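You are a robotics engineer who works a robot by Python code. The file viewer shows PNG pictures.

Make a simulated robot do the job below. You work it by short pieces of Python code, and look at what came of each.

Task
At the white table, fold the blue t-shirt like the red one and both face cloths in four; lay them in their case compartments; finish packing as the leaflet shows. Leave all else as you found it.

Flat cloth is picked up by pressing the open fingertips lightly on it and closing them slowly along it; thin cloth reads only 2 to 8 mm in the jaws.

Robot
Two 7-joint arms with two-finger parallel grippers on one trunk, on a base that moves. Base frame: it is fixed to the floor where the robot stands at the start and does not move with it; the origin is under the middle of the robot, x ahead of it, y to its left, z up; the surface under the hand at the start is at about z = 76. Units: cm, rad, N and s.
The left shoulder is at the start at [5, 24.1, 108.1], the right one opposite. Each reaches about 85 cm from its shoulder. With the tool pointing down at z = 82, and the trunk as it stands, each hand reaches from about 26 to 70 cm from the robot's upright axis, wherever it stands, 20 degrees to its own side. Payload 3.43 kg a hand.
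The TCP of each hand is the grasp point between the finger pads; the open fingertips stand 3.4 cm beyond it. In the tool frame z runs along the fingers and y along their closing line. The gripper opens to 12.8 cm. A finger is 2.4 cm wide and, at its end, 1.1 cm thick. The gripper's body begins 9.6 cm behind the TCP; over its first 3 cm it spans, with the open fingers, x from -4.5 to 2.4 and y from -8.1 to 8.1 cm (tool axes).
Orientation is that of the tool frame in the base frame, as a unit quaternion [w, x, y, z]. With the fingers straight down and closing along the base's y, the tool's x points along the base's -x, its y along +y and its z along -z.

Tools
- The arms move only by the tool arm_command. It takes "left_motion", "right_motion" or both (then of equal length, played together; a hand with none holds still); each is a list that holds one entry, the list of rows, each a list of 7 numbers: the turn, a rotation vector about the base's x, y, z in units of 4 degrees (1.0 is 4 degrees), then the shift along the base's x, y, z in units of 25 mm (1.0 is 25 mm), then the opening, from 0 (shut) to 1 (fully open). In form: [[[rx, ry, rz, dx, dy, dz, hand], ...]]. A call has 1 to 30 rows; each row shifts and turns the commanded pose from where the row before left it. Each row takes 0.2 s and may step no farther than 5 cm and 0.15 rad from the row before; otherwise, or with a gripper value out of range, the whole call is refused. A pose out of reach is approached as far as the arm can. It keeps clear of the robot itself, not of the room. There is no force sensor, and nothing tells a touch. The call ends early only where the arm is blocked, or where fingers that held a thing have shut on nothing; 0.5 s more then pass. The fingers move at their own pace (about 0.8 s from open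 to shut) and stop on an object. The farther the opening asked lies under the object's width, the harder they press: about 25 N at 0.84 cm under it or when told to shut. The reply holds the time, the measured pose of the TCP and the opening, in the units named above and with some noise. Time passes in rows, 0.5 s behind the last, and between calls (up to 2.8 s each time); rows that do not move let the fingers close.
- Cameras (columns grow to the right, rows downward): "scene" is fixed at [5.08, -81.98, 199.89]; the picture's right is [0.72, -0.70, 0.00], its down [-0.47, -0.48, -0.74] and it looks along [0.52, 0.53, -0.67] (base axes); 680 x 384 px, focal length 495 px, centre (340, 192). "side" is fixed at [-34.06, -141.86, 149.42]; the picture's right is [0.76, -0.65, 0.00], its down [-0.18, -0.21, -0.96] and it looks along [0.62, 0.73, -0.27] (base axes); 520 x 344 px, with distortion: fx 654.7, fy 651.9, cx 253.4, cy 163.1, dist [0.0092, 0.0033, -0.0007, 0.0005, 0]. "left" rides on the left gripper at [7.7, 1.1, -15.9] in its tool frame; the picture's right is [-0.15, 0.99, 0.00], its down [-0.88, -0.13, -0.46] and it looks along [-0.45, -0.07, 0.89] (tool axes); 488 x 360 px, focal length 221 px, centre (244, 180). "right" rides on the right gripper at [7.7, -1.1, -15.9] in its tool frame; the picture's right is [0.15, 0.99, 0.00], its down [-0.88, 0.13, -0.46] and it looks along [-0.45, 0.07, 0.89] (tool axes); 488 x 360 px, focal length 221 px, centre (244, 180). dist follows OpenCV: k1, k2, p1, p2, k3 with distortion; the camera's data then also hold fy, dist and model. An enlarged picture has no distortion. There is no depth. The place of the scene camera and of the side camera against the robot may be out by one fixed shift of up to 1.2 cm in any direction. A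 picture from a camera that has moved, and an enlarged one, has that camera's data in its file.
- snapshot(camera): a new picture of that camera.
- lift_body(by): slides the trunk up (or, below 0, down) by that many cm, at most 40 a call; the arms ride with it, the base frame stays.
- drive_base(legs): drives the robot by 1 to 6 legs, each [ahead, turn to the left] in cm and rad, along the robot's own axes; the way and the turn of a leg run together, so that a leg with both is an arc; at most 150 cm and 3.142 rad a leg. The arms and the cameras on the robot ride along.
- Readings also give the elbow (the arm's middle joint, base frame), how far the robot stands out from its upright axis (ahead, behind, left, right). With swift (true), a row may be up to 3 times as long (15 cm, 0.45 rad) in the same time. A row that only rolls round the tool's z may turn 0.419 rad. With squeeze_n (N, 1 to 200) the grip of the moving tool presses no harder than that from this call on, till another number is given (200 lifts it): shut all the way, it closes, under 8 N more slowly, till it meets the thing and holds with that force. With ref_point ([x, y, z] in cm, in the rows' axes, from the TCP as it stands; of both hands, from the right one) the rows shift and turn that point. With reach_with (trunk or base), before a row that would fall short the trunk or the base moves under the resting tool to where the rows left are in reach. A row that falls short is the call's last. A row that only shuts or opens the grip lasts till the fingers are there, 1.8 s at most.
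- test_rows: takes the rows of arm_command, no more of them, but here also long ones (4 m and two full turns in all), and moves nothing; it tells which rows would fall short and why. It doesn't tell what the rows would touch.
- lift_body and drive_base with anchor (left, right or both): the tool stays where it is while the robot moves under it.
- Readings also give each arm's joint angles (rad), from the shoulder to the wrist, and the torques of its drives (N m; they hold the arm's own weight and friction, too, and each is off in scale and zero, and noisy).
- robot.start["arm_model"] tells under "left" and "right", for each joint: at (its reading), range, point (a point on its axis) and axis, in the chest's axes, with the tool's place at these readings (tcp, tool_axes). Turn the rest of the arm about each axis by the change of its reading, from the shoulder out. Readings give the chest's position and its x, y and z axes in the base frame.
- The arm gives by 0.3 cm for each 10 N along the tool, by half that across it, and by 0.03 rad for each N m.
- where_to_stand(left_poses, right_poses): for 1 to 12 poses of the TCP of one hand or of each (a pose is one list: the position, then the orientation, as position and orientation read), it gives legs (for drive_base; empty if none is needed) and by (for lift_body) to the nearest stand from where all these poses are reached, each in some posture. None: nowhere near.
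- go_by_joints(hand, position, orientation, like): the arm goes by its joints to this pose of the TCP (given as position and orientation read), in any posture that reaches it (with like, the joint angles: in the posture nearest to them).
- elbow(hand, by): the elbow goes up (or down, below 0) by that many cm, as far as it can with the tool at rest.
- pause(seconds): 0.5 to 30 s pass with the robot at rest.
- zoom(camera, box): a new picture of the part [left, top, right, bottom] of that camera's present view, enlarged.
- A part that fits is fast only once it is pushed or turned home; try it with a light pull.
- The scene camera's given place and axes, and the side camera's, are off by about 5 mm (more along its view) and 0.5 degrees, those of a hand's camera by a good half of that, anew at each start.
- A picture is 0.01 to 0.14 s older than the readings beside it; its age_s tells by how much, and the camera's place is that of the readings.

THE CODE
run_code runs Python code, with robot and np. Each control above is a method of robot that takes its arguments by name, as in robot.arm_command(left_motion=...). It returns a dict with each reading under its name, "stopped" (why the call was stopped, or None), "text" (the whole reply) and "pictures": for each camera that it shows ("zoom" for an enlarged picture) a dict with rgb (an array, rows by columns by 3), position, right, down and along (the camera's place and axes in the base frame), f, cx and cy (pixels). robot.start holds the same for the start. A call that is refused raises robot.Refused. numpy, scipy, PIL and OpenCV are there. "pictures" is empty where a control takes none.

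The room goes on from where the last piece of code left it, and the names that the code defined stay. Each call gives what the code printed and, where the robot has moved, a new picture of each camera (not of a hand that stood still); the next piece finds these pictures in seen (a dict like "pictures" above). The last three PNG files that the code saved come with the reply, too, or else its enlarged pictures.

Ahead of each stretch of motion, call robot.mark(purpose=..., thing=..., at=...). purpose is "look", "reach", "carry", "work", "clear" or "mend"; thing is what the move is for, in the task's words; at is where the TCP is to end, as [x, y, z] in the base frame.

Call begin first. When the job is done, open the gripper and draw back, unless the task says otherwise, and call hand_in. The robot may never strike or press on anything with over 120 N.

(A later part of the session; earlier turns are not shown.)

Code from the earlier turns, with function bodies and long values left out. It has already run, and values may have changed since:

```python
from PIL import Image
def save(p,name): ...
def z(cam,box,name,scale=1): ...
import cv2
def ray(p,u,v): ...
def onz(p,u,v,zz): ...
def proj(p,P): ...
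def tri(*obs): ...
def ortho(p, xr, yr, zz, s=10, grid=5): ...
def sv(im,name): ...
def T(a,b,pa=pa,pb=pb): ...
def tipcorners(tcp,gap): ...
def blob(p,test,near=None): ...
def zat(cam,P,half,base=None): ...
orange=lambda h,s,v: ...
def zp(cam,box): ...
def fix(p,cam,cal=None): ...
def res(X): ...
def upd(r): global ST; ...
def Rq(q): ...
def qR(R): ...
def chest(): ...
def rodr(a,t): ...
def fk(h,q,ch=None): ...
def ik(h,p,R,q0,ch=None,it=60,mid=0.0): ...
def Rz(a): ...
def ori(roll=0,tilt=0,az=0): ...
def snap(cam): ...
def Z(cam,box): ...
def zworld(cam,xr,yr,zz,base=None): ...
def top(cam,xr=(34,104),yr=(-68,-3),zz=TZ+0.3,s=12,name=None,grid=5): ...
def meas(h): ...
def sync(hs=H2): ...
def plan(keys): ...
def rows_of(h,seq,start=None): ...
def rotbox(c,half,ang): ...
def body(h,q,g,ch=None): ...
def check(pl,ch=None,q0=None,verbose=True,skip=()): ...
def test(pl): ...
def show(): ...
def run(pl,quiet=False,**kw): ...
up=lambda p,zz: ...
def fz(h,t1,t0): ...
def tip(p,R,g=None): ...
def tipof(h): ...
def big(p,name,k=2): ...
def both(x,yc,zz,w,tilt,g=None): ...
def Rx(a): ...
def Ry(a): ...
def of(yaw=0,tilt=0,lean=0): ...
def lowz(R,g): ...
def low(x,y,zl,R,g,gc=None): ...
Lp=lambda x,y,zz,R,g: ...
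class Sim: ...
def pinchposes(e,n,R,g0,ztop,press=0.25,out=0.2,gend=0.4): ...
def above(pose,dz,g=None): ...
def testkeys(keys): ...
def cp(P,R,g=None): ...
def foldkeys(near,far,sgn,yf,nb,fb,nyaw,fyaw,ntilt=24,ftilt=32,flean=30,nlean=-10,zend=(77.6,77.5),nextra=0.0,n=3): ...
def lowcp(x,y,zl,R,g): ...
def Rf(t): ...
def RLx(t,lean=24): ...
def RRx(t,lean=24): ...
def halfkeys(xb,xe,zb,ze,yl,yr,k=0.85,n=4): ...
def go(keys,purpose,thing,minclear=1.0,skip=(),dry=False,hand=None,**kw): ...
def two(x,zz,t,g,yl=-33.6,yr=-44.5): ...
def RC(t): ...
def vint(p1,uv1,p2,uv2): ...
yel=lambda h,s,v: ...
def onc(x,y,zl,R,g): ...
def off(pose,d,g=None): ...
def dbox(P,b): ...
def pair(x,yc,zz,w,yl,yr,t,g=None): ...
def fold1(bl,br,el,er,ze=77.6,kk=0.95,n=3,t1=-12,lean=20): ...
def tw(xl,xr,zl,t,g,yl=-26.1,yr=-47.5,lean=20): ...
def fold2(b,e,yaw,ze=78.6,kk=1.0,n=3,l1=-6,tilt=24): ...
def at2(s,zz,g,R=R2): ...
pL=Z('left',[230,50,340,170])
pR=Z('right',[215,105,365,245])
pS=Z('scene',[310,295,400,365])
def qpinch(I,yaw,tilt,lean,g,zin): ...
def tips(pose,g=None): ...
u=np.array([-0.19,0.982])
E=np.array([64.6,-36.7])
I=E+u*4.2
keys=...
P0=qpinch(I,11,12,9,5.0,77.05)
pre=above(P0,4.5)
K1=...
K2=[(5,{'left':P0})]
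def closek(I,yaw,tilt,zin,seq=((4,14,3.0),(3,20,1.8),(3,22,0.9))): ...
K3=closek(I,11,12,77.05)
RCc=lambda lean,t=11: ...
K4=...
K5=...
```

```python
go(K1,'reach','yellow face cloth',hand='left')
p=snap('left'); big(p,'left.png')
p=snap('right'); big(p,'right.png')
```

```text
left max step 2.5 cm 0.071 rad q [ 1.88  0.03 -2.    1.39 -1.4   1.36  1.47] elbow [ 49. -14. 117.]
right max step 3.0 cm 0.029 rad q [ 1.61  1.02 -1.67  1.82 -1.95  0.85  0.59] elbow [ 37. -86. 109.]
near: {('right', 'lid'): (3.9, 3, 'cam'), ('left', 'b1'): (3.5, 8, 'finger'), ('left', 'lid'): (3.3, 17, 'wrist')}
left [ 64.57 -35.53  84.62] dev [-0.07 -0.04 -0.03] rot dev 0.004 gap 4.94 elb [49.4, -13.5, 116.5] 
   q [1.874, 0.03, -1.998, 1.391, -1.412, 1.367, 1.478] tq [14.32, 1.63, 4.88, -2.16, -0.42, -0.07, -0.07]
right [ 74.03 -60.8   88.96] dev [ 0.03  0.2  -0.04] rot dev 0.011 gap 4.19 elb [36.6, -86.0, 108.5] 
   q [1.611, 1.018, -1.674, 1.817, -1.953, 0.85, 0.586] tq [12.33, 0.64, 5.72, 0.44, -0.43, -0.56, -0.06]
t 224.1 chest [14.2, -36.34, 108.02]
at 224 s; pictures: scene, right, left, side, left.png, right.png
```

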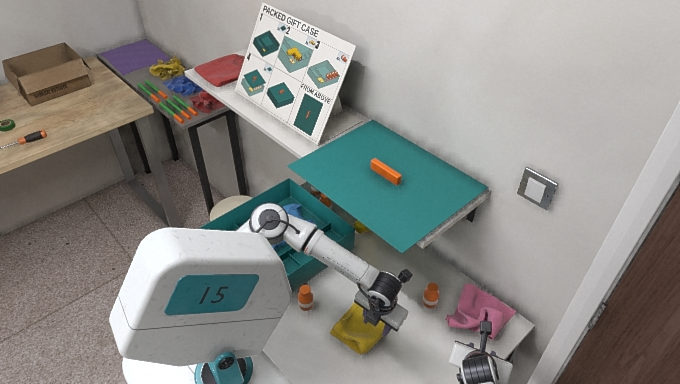

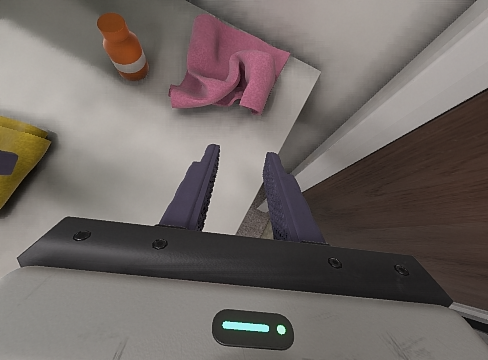

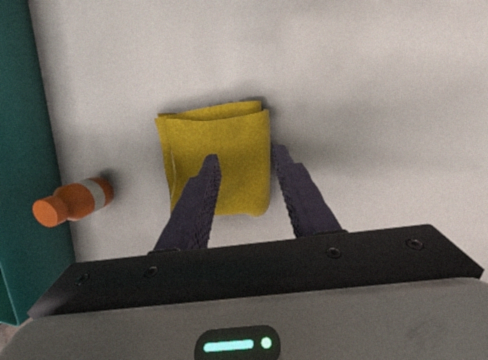

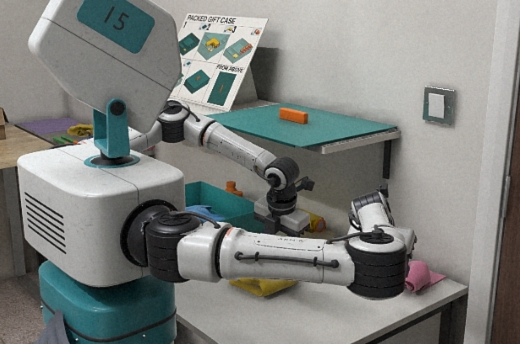

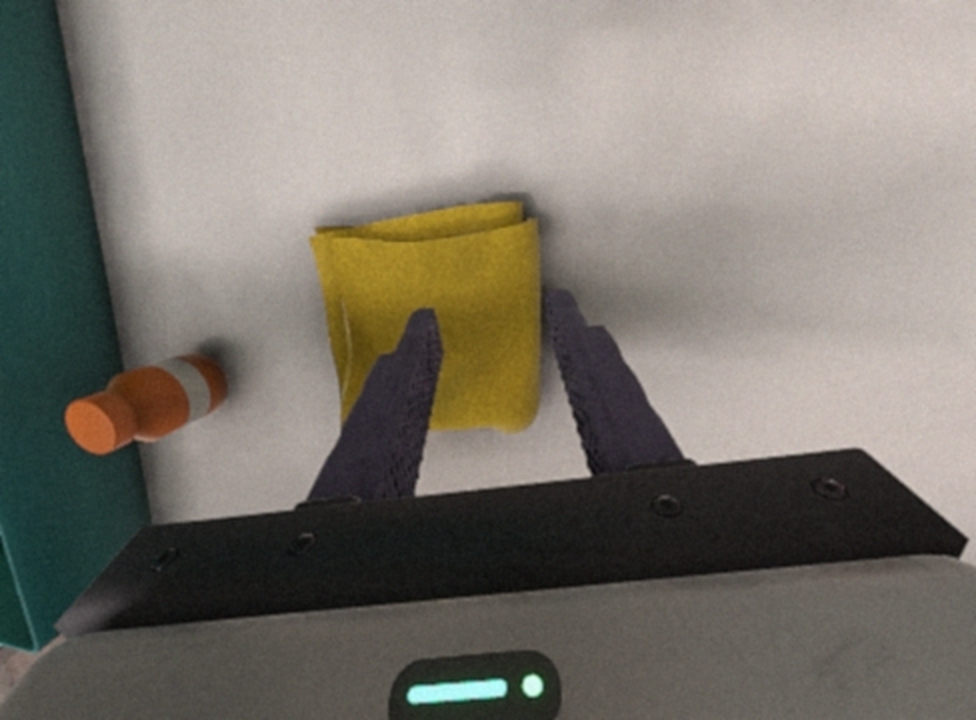

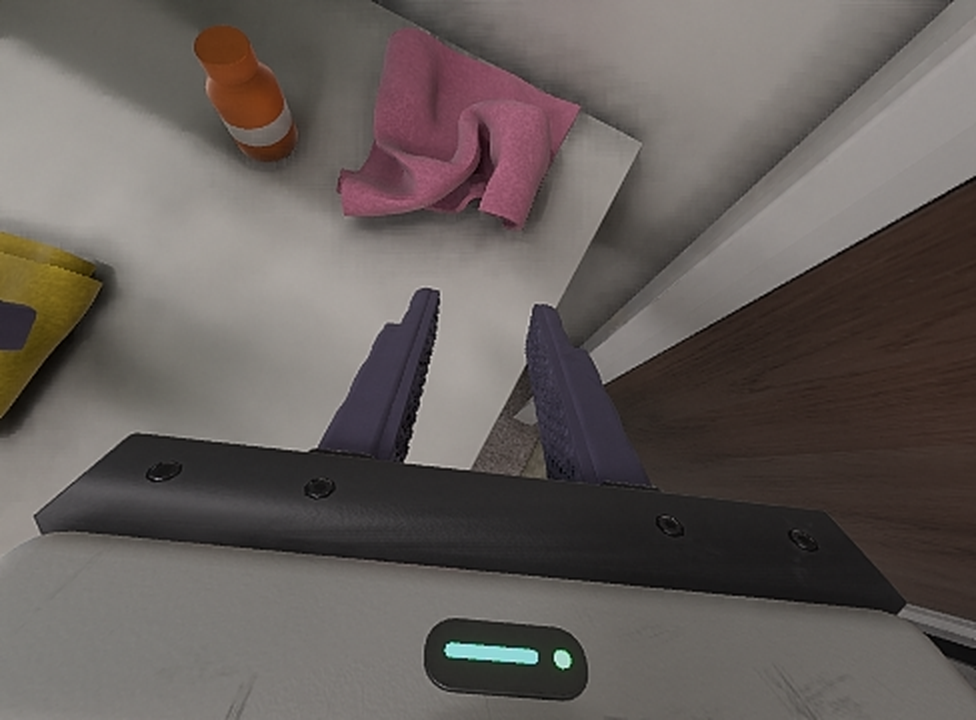

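```python
def overlay(p,pts,name,k=2):
    im=np.array(Image.fromarray(p['rgb'].astype(np.uint8)).resize((p['rgb'].shape[1]*k,p['rgb'].shape[0]*k),Image.LANCZOS))
    for uv in proj(p,np.array(pts,float))*k: cv2.circle(im,(int(uv[0]),int(uv[1])),3,(255,0,0),-1)
    sv(im,name)
def tipcorners(pose):
    p,R,g=pose; t=p+3.4*R[:,2]
    return [t+sx*1.2*R[:,0]+s*(g/2+e)*R[:,1] for sx in(-1,1) for s in(1,-1) for e in(0,1.1)]
pL=Z('left',[140,80,320,230]); overlay(pL,tipcorners(P0),'a.png')
pS=Z('scene',[315,295,405,365]); overlay(pS,tipcorners(P0),'b.png')
pR=Z('right',[0,100,100,220]); overlay(pR,tipcorners(P0),'c.png')
```

```text
at 224 s; pictures: a.png, b.png, c.png
```

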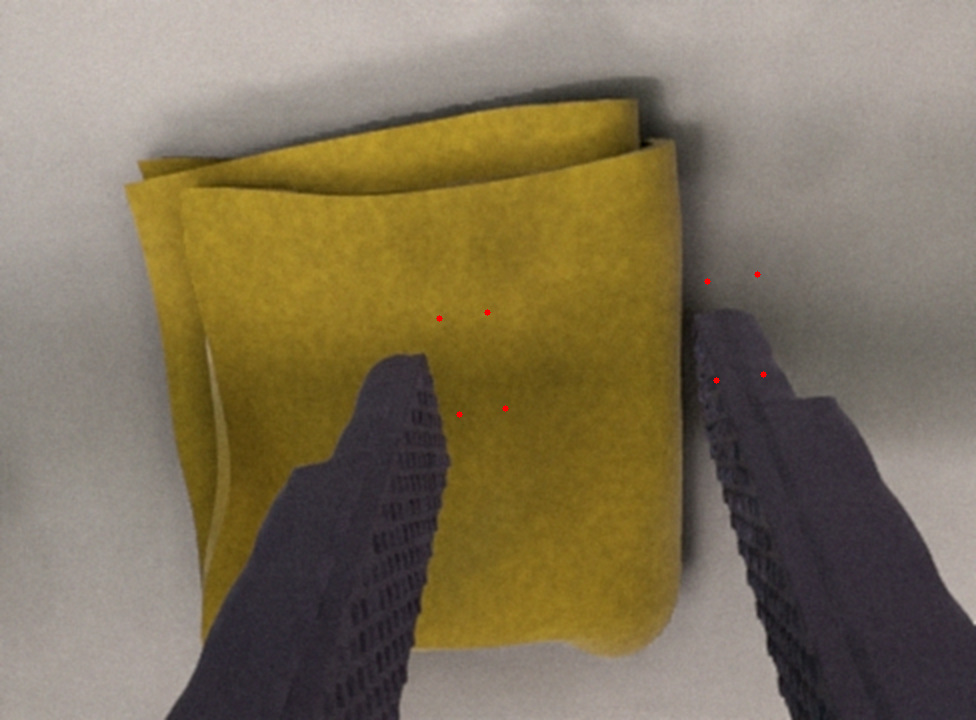

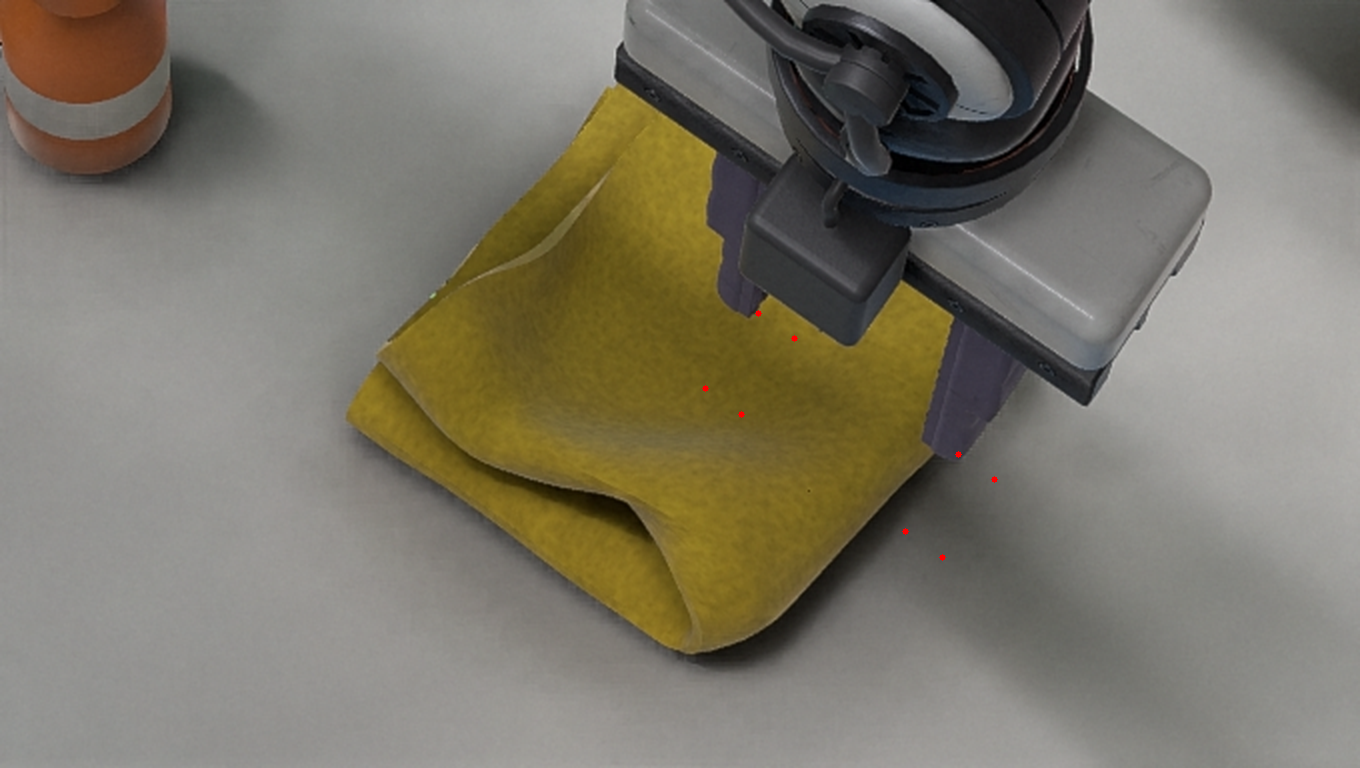

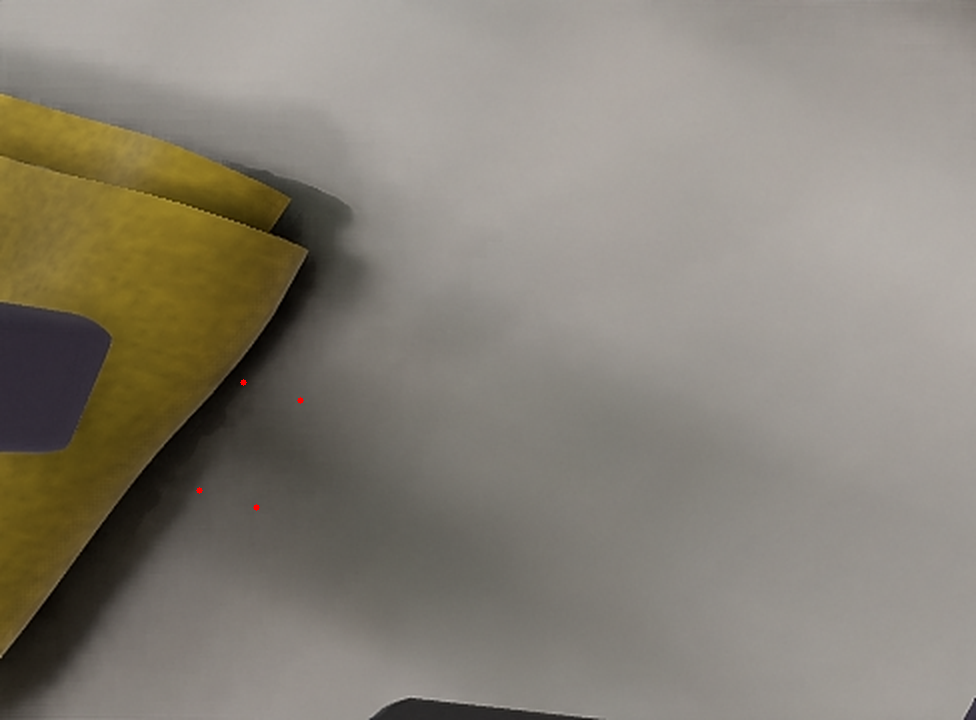

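```python
go(K2+[(1,{'left':P0})]+K3,'reach','yellow face cloth',hand='left')
pL=Z('left',[130,90,340,260]); sv(pL['rgb'],'a.png')
pS=Z('scene',[315,295,405,365]); sv(pS['rgb'],'b.png')
pR=Z('right',[0,100,100,220]); sv(pR['rgb'],'c.png')
```

```text
left max step 1.5 cm 0.035 rad q [ 1.77 -0.14 -2.1   1.2  -1.42  1.49  1.42] elbow [ 49. -19. 113.]
near: {}
left [ 64.44 -34.36  80.33] dev [ 0.04 -0.13  0.17] rot dev 0.010 gap 1.1 elb [49.4, -18.6, 113.5] 
   q [1.785, -0.136, -2.112, 1.208, -1.41, 1.477, 1.422] tq [12.36, 1.49, 3.18, -1.85, -0.24, 0.15, -0.12]
right [ 73.99 -60.82  88.92] dev [-0.01  0.18 -0.08] rot dev 0.010 gap 4.19 elb [36.6, -86.1, 108.5] 
   q [1.611, 1.018, -1.674, 1.819, -1.955, 0.85, 0.588] tq [12.43, 0.5, 5.65, -0.02, -0.32, -0.49, -0.07]
t 228.4 chest [14.18, -36.34, 108.01]
at 228 s; pictures: scene, left, side, a.png, b.png, c.png
```

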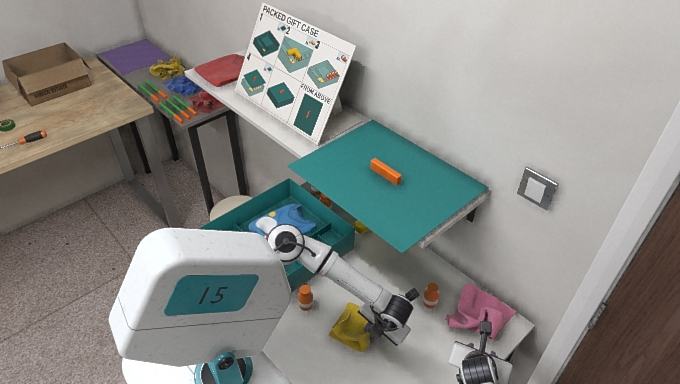

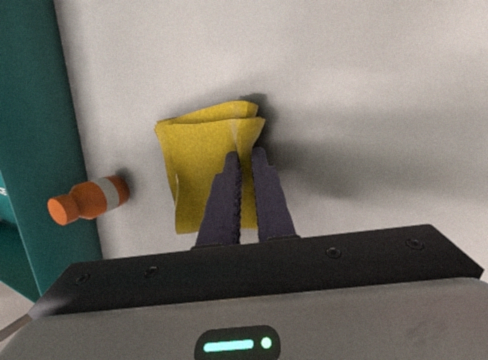

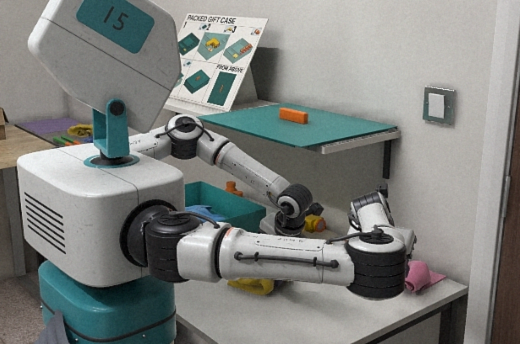

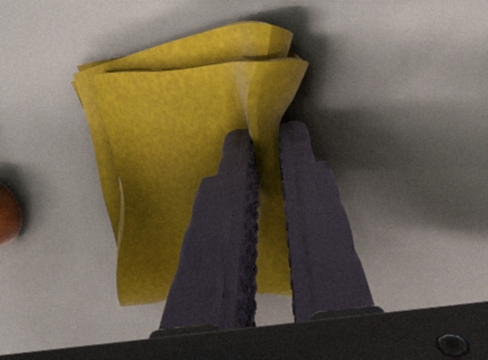

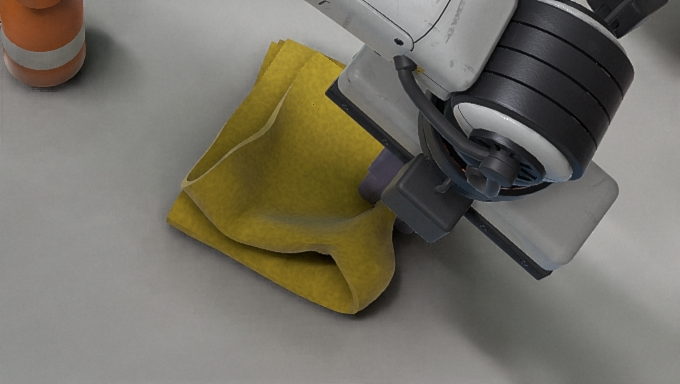

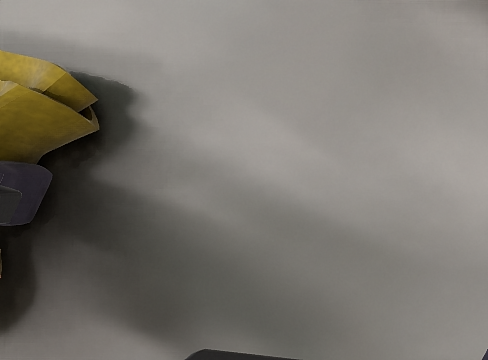

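```python
K4a=[(6,{'left':cp([60,-31,84],Rz(11)@of(0,12,22))}),(7,{'left':cp([52.5,-26,94],Rz(8)@of(0,12,20))})]
go(K4a,'carry','yellow face cloth',hand='left')
pL=Z('left',[130,90,340,260]); sv(pL['rgb'],'a.png')
pS=zworld('scene',(42,64),(-36,-14),88); sv(pS['rgb'],'b.png')
pS=zworld('side',(40,66),(-38,-12),88); sv(pS['rgb'],'c.png')
```

```text
left max step 2.2 cm 0.009 rad q [ 2.22  0.25 -1.88  1.87 -1.19  1.65  1.58] elbow [ 44.  -7. 126.]
near: {('left', 'lid'): (3.1, 8, 'cam')}
left [ 52.92 -27.17  97.34] dev [-0.02 -0.01  0.02] rot dev 0.005 gap 1.04 elb [44.2, -6.8, 126.2] 
   q [2.225, 0.248, -1.881, 1.876, -1.183, 1.644, 1.576] tq [10.6, 1.43, 4.96, -3.09, -0.22, 0.36, -0.18]
right [ 74.02 -60.81  88.89] dev [ 0.02  0.19 -0.11] rot dev 0.010 gap 4.19 elb [36.6, -86.1, 108.6] 
   q [1.609, 1.018, -1.674, 1.819, -1.957, 0.848, 0.59] tq [12.85, 0.15, 5.75, 0.32, -0.34, -0.48, -0.1]
t 231.6 chest [14.23, -36.34, 108.09]
at 233 s; pictures: scene, left, side, a.png, b.png, c.png
```

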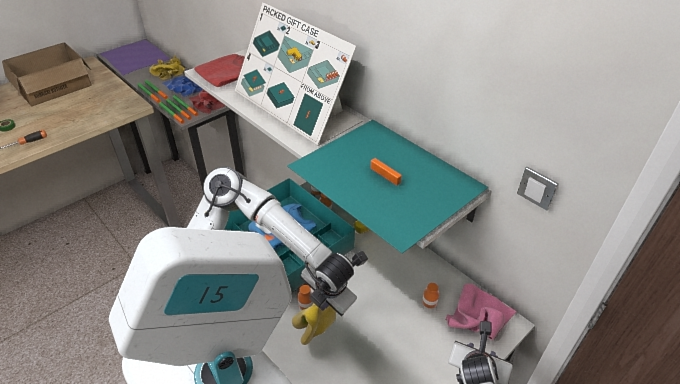

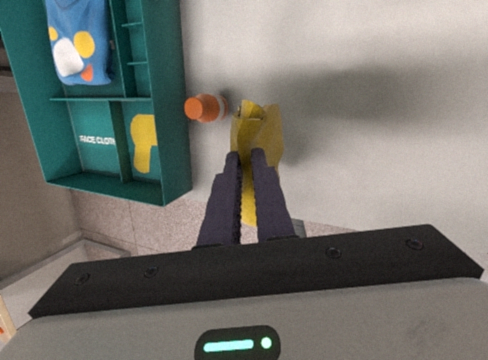

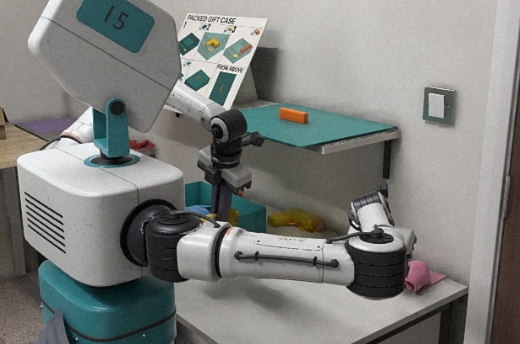

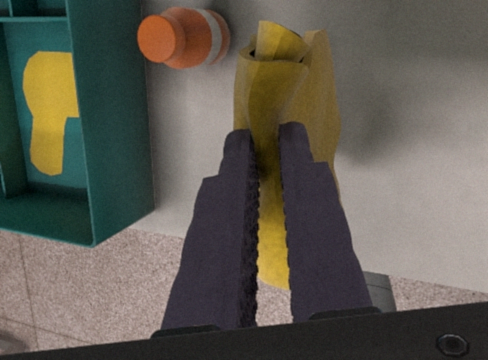

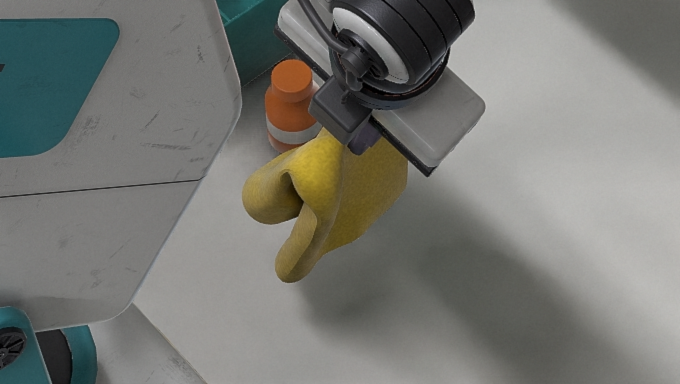

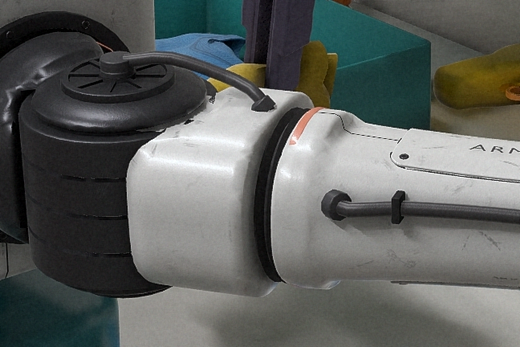

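```python
pS=zworld('scene',(42,64),(-36,-14),88)
def onx(p,u,v,xx):
    o,d=ray(p,u,v); return (o+d*(xx-o[0])/d[0]).round(1)
for uv in((290,281),(252,215),(405,190),(350,240)):
    print(uv,[onx(pS,*uv,xx) for xx in ((46,47,48) if uv[0]<300 else (52,55,58))])
pL=Z('left',[130,90,340,260])
for uv in((318,30),(265,21),(243,58),(340,140)):
    print(uv,[onz(pL,*uv,zz).round(1) for zz in(85,88,92)])
pR=snap('right'); big(pR,'right.png')
im=top('left',xr=(38,90),yr=(-12,32),zz=76.3,s=14,name='a.png')
```

```text
(290, 281) [array([ 46. , -27.5,  85.4]), array([ 47. , -26.2,  82.6]), array([ 48. , -24.9,  79.8])]
(252, 215) [array([ 46. , -23.9,  89.3]), array([ 47. , -22.5,  86.6]), array([ 48. , -21. ,  83.9])]
(405, 190) [array([ 52. , -32.7,  95.6]), array([ 55. , -29.5,  89. ]), array([ 58. , -26.3,  82.3])]
(350, 240) [array([ 52. , -27. ,  83.1]), array([ 55. , -23.5,  75.6]), array([ 58. , -19.9,  68.2])]
(318, 30) [array([ 58.5, -25.4,  85. ]), array([ 58.4, -26.2,  88. ]), array([ 58.4, -27.4,  92. ])]
(265, 21) [array([ 59. , -22.1,  85. ]), array([ 58.9, -23.3,  88. ]), array([ 58.8, -24.9,  92. ])]
(243, 58) [array([ 56.9, -20.6,  85. ]), array([ 57., -22.,  88.]), array([ 57.2, -23.8,  92. ])]
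(340, 140) [array([ 52.1, -26.9,  85. ]), array([ 52.8, -27.6,  88. ]), array([ 53.6, -28.5,  92. ])]
at 233 s; pictures: right.png, a.png
```

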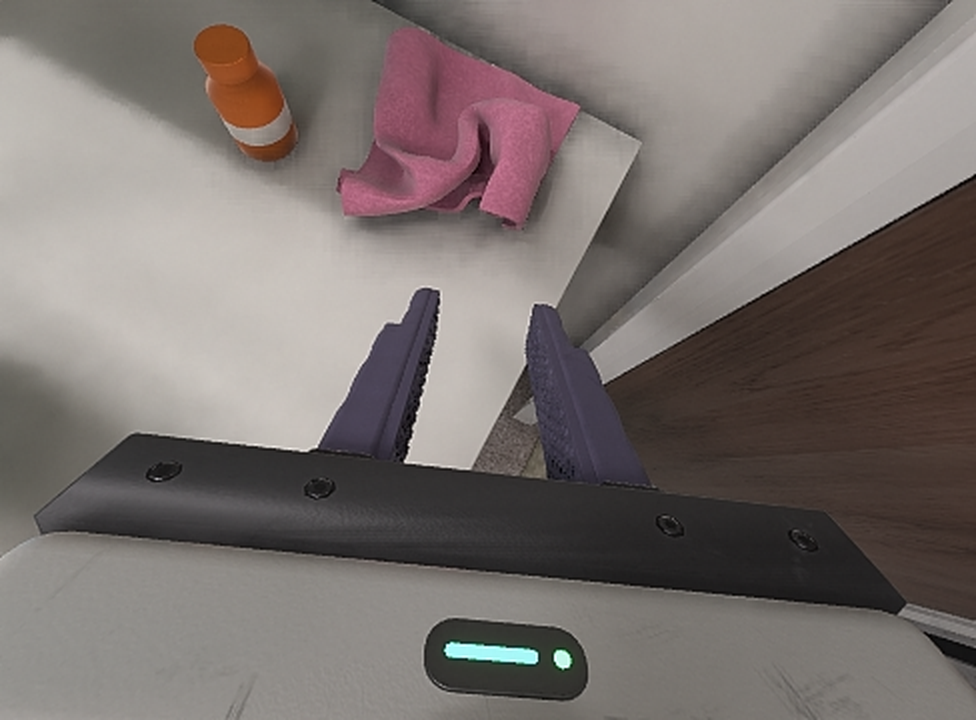

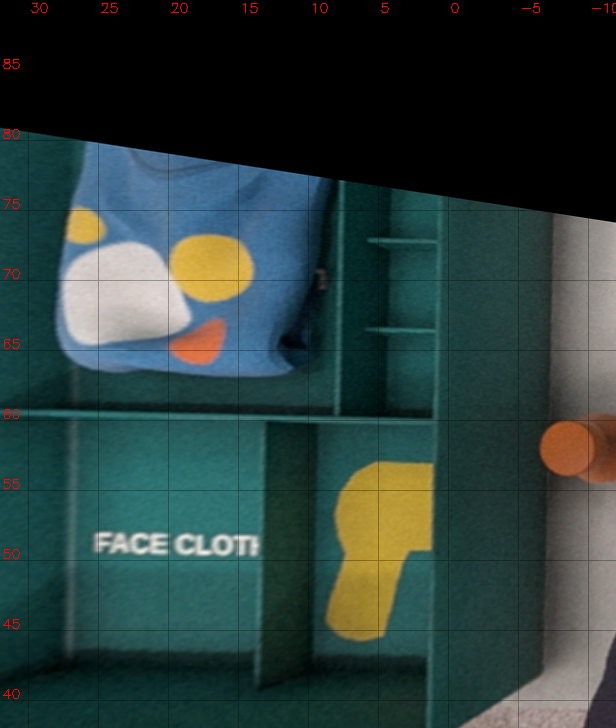

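```python
K4b=[(4,{'left':cp([51.8,-18,97],Rz(6)@of(0,12,20))}),(7,{'left':cp([51.5,2,97.3],Rz(2)@of(0,11,21))}),(7,{'left':cp([51.5,19.5,95.5],RCc(22,10))}),(4,{'left':cp([51.5,21.5,90.5],RCc(23,10))}),(3,{'left':cp([51.5,23.2,86.6],RCc(24,10))})]
K5=[(4,{'left':cp([51.5,19.3,84.4],RCc(26,10))}),(3,{'left':cp([51.5,16.5,83],RCc(27,10))}),(3,{'left':cp([51.5,14.7,81.2],RCc(27,10))}),(4,{'left':cp([51.5,15.2,78.0],RCc(20,10))})]
with Sim() as s:
    s.go(K4b); s.go(K5)
go(K4b,'carry','yellow face cloth',hand='left')
pL=Z('left',[110,70,360,270]); sv(pL['rgb'],'a.png')
```

```text
left max step 3.1 cm 0.010 rad q [ 2.38  1.72 -2.2   1.95 -2.05  1.69  0.15] elbow [ 19.  19. 105.]
near: {('left', 'caseL'): (3.4, 24, 'finger')}
left max step 1.2 cm 0.031 rad q [ 2.24  1.63 -2.39  2.1  -2.07  1.47  0.49] elbow [ 21.  19. 107.]
near: {('left', 'caseL'): (3.9, 0, 'finger')}
left max step 3.1 cm 0.010 rad q [ 2.38  1.72 -2.2   1.95 -2.05  1.69  0.15] elbow [ 19.  19. 105.]
near: {('left', 'caseL'): (3.4, 24, 'finger')}
left [51.84 21.74 89.8 ] dev [-0.02 -0.02 -0.02] rot dev 0.005 gap 1.02 elb [18.5, 18.7, 105.7] 
   q [2.258, 1.709, -2.094, 1.953, -2.039, 1.663, 0.154] tq [5.36, -8.37, 6.39, 0.47, -0.55, -0.25, -0.2]
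right [ 74.01 -60.79  88.91] dev [ 0.01  0.21 -0.09] rot dev 0.010 gap 4.19 elb [36.6, -86.1, 108.6] 
   q [1.609, 1.018, -1.674, 1.819, -1.958, 0.846, 0.59] tq [12.8, 0.19, 5.63, 0.28, -0.35, -0.49, -0.07]
t 238.4 chest [14.21, -36.33, 108.13]
at 239 s; pictures: scene, left, side, a.png
```

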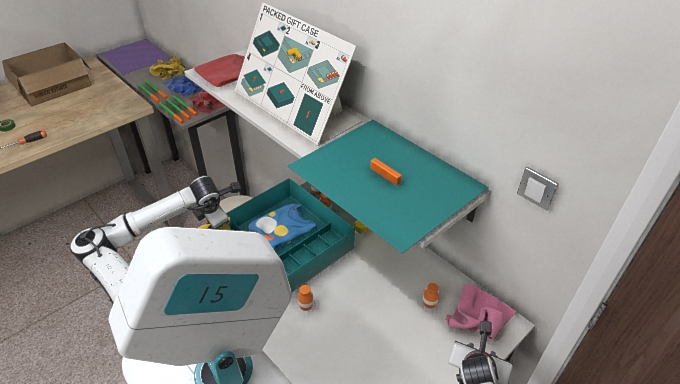

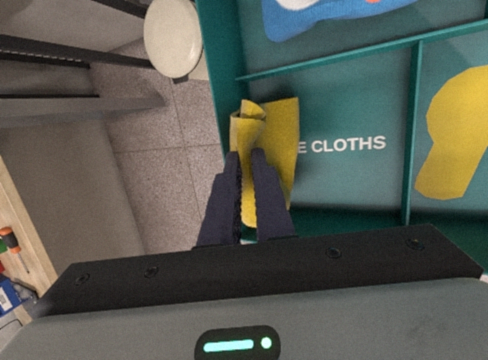

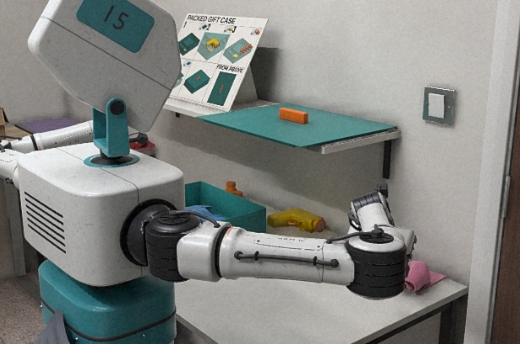

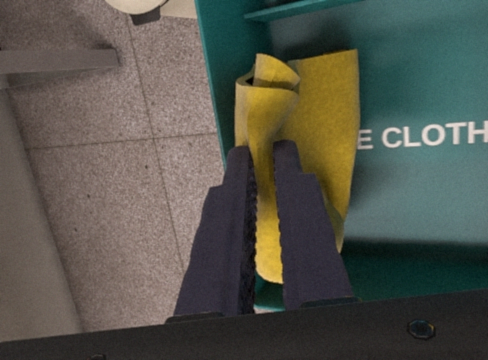

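```python
for uv in((357,49),(359,120),(342,250)):
    print(uv,[onz(pL,*uv,zz).round(1) for zz in(76.3,77.5,79)])
print(pL['position'])
```

```text
(357, 49) [array([57.4, 20.3, 76.3]), array([57.4, 20. , 77.5]), array([57.4, 19.7, 79. ])]
(359, 120) [array([52.8, 20.6, 76.3]), array([52.9, 20.3, 77.5]), array([53.1, 20. , 79. ])]
(342, 250) [array([42.7, 22.9, 76.3]), array([43.3, 22.5, 77.5]), array([44. , 22.1, 79. ])]
[ 56.51376251  14.07828633 104.55017746]
at 239 s; pictures: none, as the robot has not moved
```

```python
K5=[(3,{'left':cp([51.5,25.0,86.3],RCc(26,10))}),(2,{'left':cp([51.5,24.5,85.3],RCc(27,10))}),(3,{'left':cp([51.5,21.8,85.1],RCc(27,10))}),(3,{'left':cp([51.5,18.4,84.3],RCc(27,10))}),(3,{'left':cp([51.5,15.5,82.6],RCc(27,10))}),(3,{'left':cp([51.5,14.1,80.6],RCc(26,10))}),(4,{'left':cp([51.5,14.8,78.0],RCc(20,10))})]
go(K5,'carry','yellow face cloth',hand='left',minclear=0.3)
pL=Z('left',[110,70,360,270]); sv(pL['rgb'],'a.png')
im=top('left',xr=(38,66),yr=(2,32),zz=77.3,s=24,name='b.png')
```

```text
left max step 1.2 cm 0.026 rad q [ 2.11  1.61 -2.27  2.1  -2.06  1.46  0.51] elbow [ 21.  19. 107.]
near: {('left', 'caseL'): (1.6, 4, 'finger')}
left [51.88 13.5  81.67] dev [ 0.01 -0.09  0.36] rot dev 0.010 gap 1.02 elb [20.6, 18.7, 107.2] 
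   q [2.023, 1.618, -2.175, 2.108, -2.056, 1.457, 0.504] tq [3.56, -5.08, 4.02, -0.62, -0.65, 0.01, -0.07]
right [ 73.99 -60.88  88.9 ] dev [-0.01  0.12 -0.1 ] rot dev 0.011 gap 4.19 elb [36.6, -86.1, 108.6] 
   q [1.607, 1.018, -1.674, 1.819, -1.958, 0.846, 0.59] tq [12.46, 0.51, 5.45, 0.2, -0.3, -0.54, -0.12]
t 243.7 chest [14.18, -36.39, 108.14]
at 244 s; pictures: scene, left, side, a.png, b.png
```

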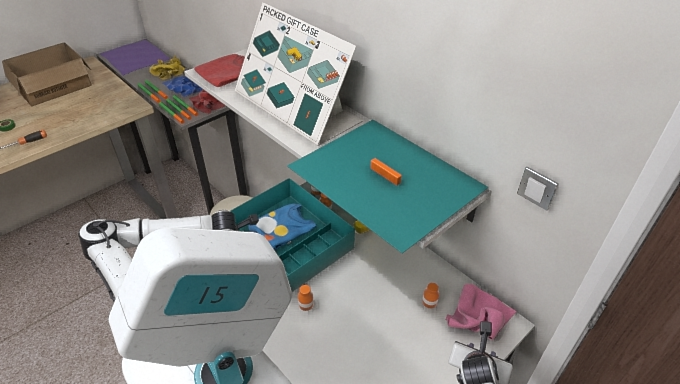

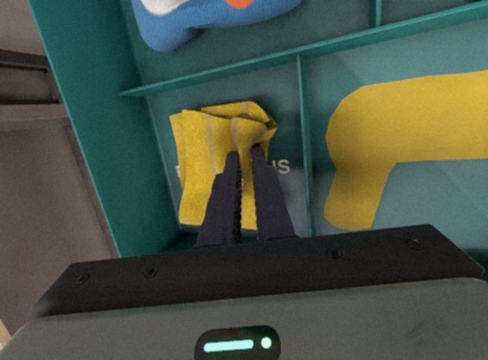

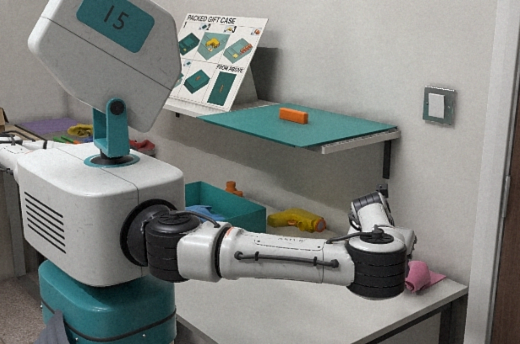

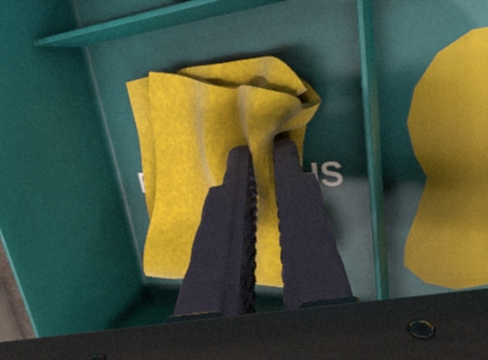

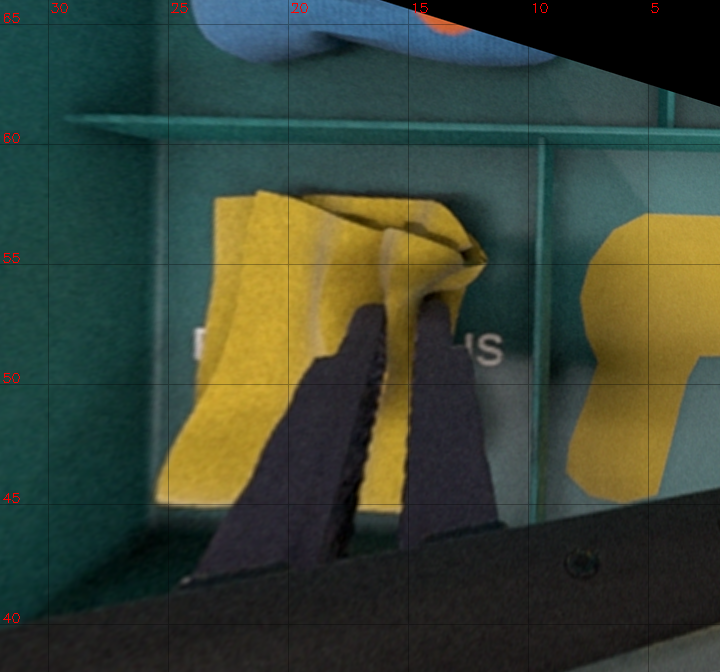

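```python
K6=[(4,{'left':cp([51.5,14.5,78.9],RCc(14,10),3.2)}),(1,{'left':cp([51.5,14.5,79.1],RCc(14,10),3.2)}),(4,{'left':cp([51.8,13.5,84],RCc(12,11),3.4)}),(5,{'left':cp([53.5,7,90],Rz(0)@of(0,12,14),4.0)})]
go(K6,'clear','yellow face cloth',hand='left',minclear=0.3)
pL=zworld('left',(42,62),(8,28),77.5); sv(pL['rgb'],'a.png')
im=top('left',xr=(38,66),yr=(2,32),zz=77.3,s=24,name='b.png')
```

```text
left max step 2.3 cm 0.026 rad q [ 2.2   1.44 -1.97  2.13 -1.71  1.71  0.63] elbow [ 25.  18. 111.]
near: {}
left [53.74  6.15 93.51] dev [-0.03  0.    0.08] rot dev 0.008 gap 4.03 elb [24.9, 18.2, 110.6] 
   q [2.135, 1.45, -1.892, 2.136, -1.71, 1.717, 0.62] tq [6.54, -6.1, 5.6, -0.76, -0.43, -0.27, -0.05]
right [ 74.01 -60.82  88.9 ] dev [ 0.01  0.18 -0.1 ] rot dev 0.010 gap 4.19 elb [36.6, -86.1, 108.6] 
   q [1.609, 1.018, -1.674, 1.819, -1.958, 0.846, 0.59] tq [12.46, 0.72, 5.55, 0.18, -0.31, -0.56, -0.1]
t 247.2 chest [14.22, -36.34, 108.13]
at 247 s; pictures: scene, left, side, a.png, b.png
```

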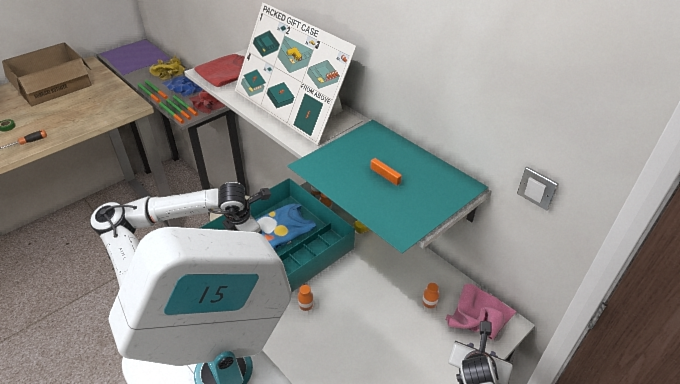

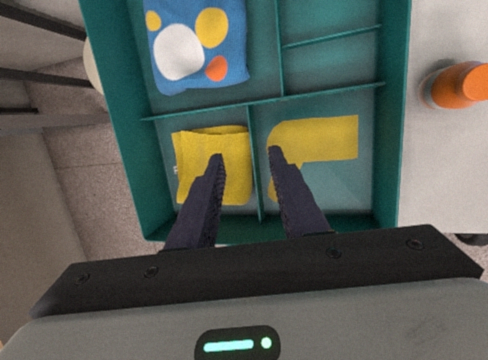

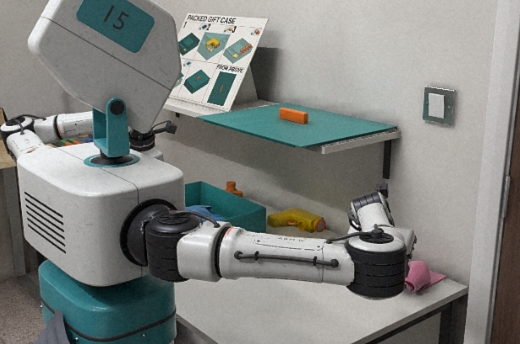

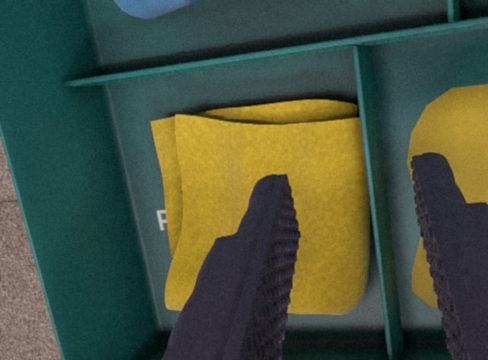

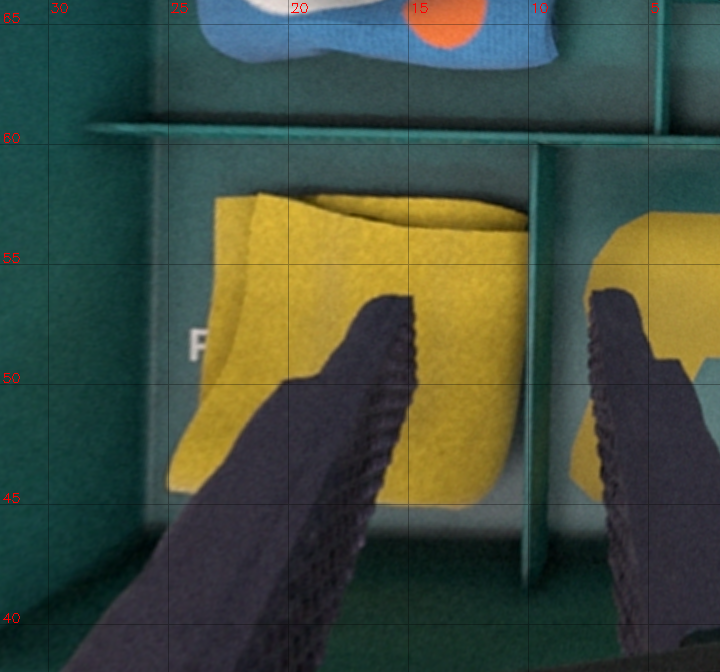

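```python
K=[(7,{'left':((63,1.5,89.5),Rz(-4)@of(0,12,10),4.3)})]
go(K,'reach','pink face cloth',hand='left')
pL2=zworld('left',(50,62),(8,28),77.5); big(pL2,'a.png')
print(pL2['position'])
im=top('left',xr=(38,66),yr=(2,32),zz=77.3,s=24,name='b.png')
```

```text
left max step 1.6 cm 0.014 rad q [ 1.98  1.15 -1.94  1.85 -1.68  1.46  0.61] elbow [ 33.  15. 113.]
near: {('left', 'lid'): (1.4, 6, 'cam')}
left [63.03  1.55 89.56] dev [0.03 0.05 0.06] rot dev 0.005 gap 4.34 elb [33.2, 15.1, 113.3] 
   q [2.002, 1.152, -1.965, 1.848, -1.665, 1.449, 0.6] tq [9.92, -3.69, 6.2, -0.57, -0.42, -0.31, -0.14]
right [ 74.02 -60.82  88.91] dev [ 0.02  0.18 -0.09] rot dev 0.010 gap 4.19 elb [36.6, -86.1, 108.6] 
   q [1.609, 1.018, -1.674, 1.819, -1.957, 0.848, 0.588] tq [12.39, 0.67, 5.41, 0.1, -0.3, -0.56, -0.15]
t 249.2 chest [14.22, -36.33, 108.08]
[ 67.05838786  -2.55745829 105.82194131]
at 249 s; pictures: scene, left, side, a.png, b.png
```

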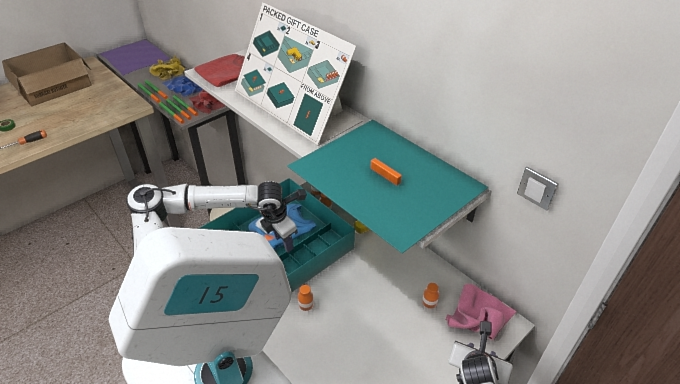

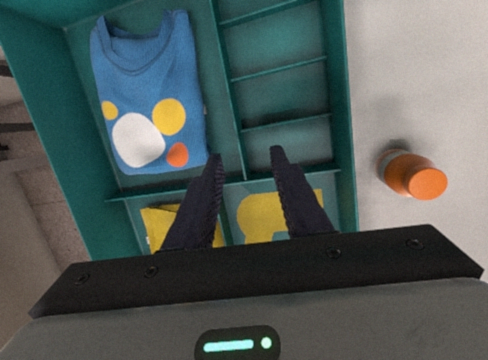

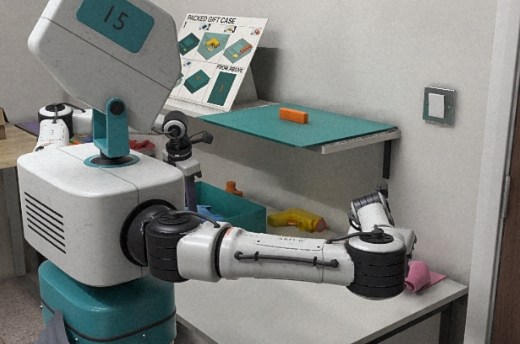

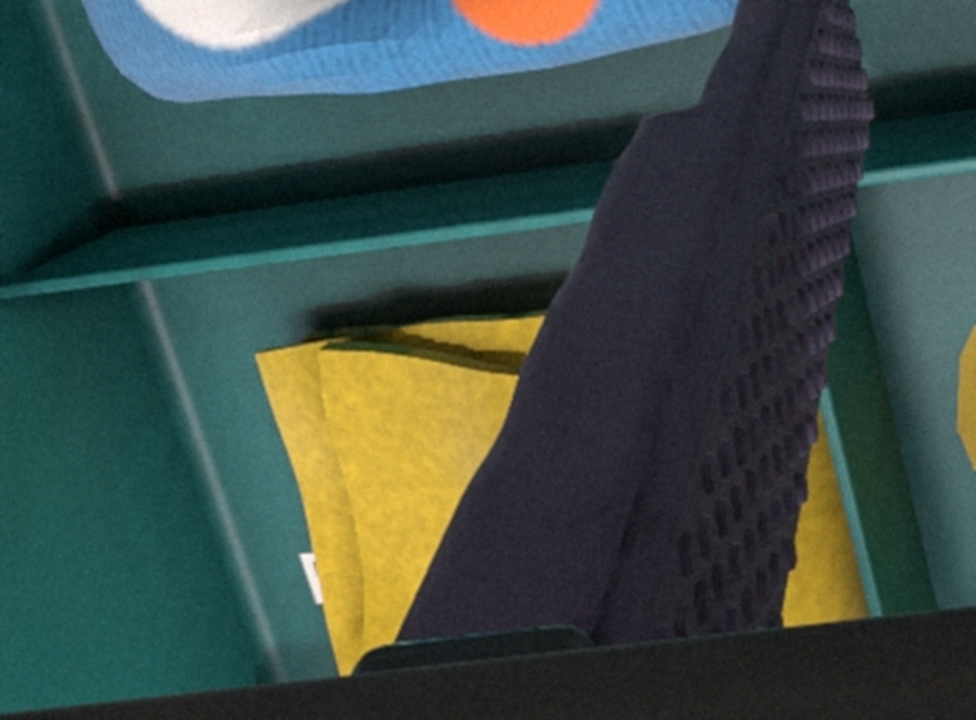

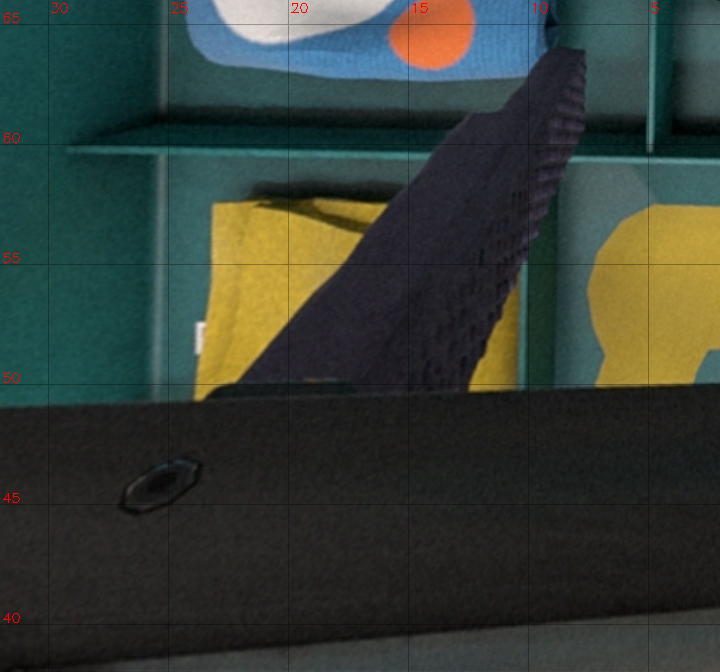

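```python
print('top corner',tri((pL,175,114),(pL2,322/2,347/2)))
print('2nd corner',tri((pL,150,121),(pL2,255/2,353/2)))
print('F letter',tri((pL,156,210),(pL2,300/2,554/2)))
p3=zworld('left',(54,60),(15,25),77.5); big(p3,'a.png')
im=p3['rgb'].astype(float); im=np.clip((im/255)**0.5*255,0,255).astype(np.uint8); sv(cv2.resize(im,None,fx=2,fy=2,interpolation=cv2.INTER_CUBIC),'b.png')
```

```text
top corner (array([57.94, 20.37, 78.61]), [0.06, 0.06])
2nd corner (array([57.78, 22.59, 77.93]), [0.03, 0.03])
F letter (array([52.17, 24.65, 76.44]), [0.03, 0.03])
at 249 s; pictures: a.png, b.png
```

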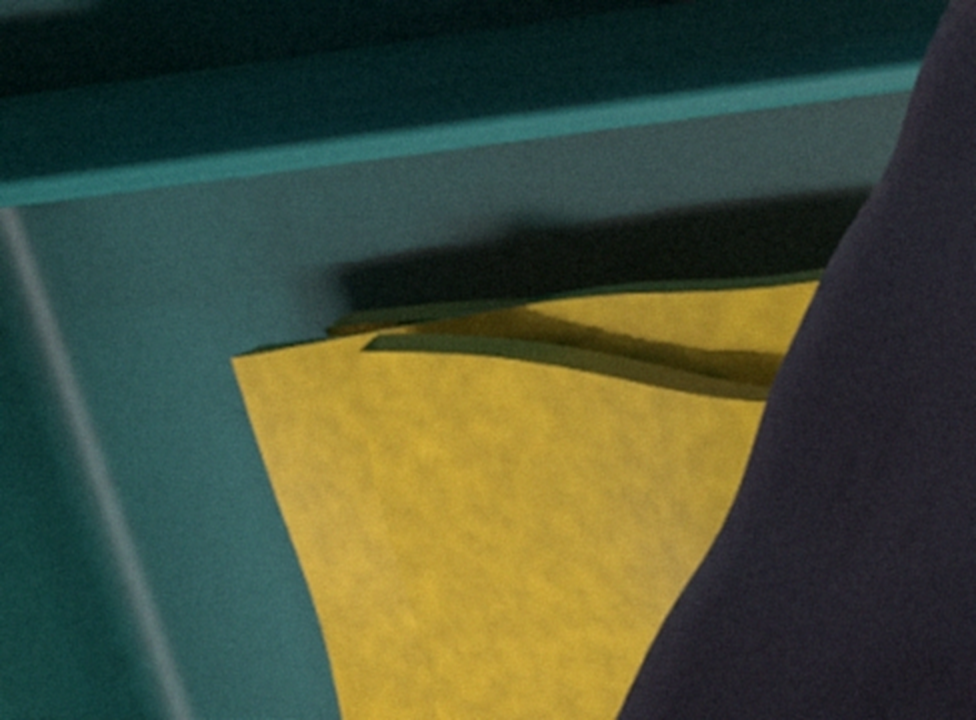

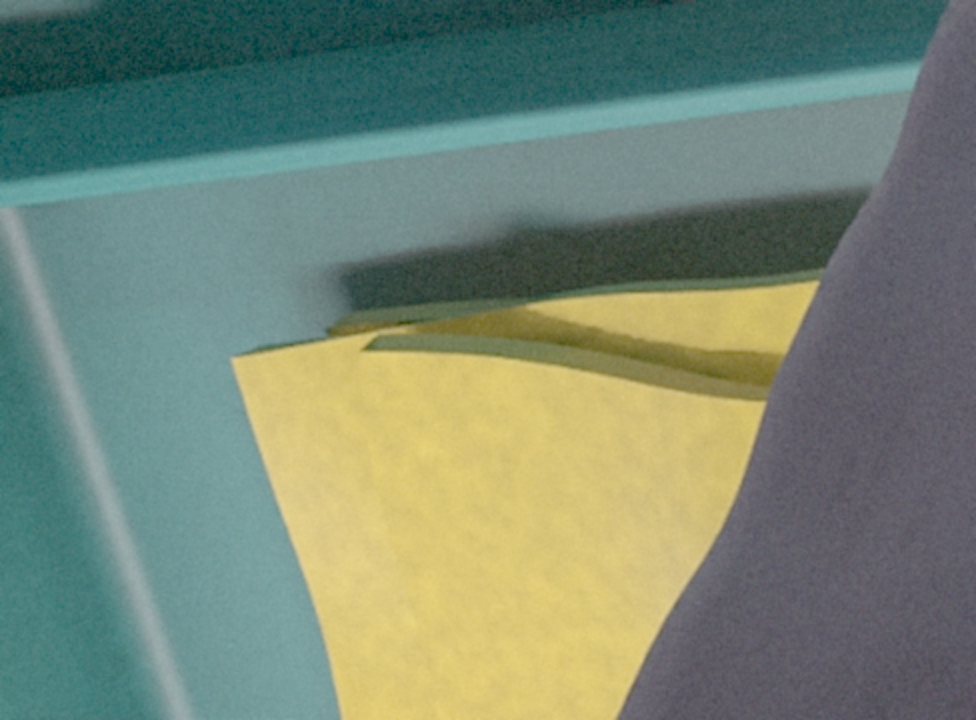

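```python
qR_=zworld('right',(80,102),(-61,-40),77.5); big(qR_,'a.png')
qS_=zworld('scene',(81,102),(-60,-41),77.5); big(qS_,'b.png')
qD_=zworld('side',(79,104),(-62,-39),78); big(qD_,'c.png')
print(qR_['position'])
```

```text
[ 68.92835401 -61.60002857 105.70393816]
at 249 s; pictures: a.png, b.png, c.png
```

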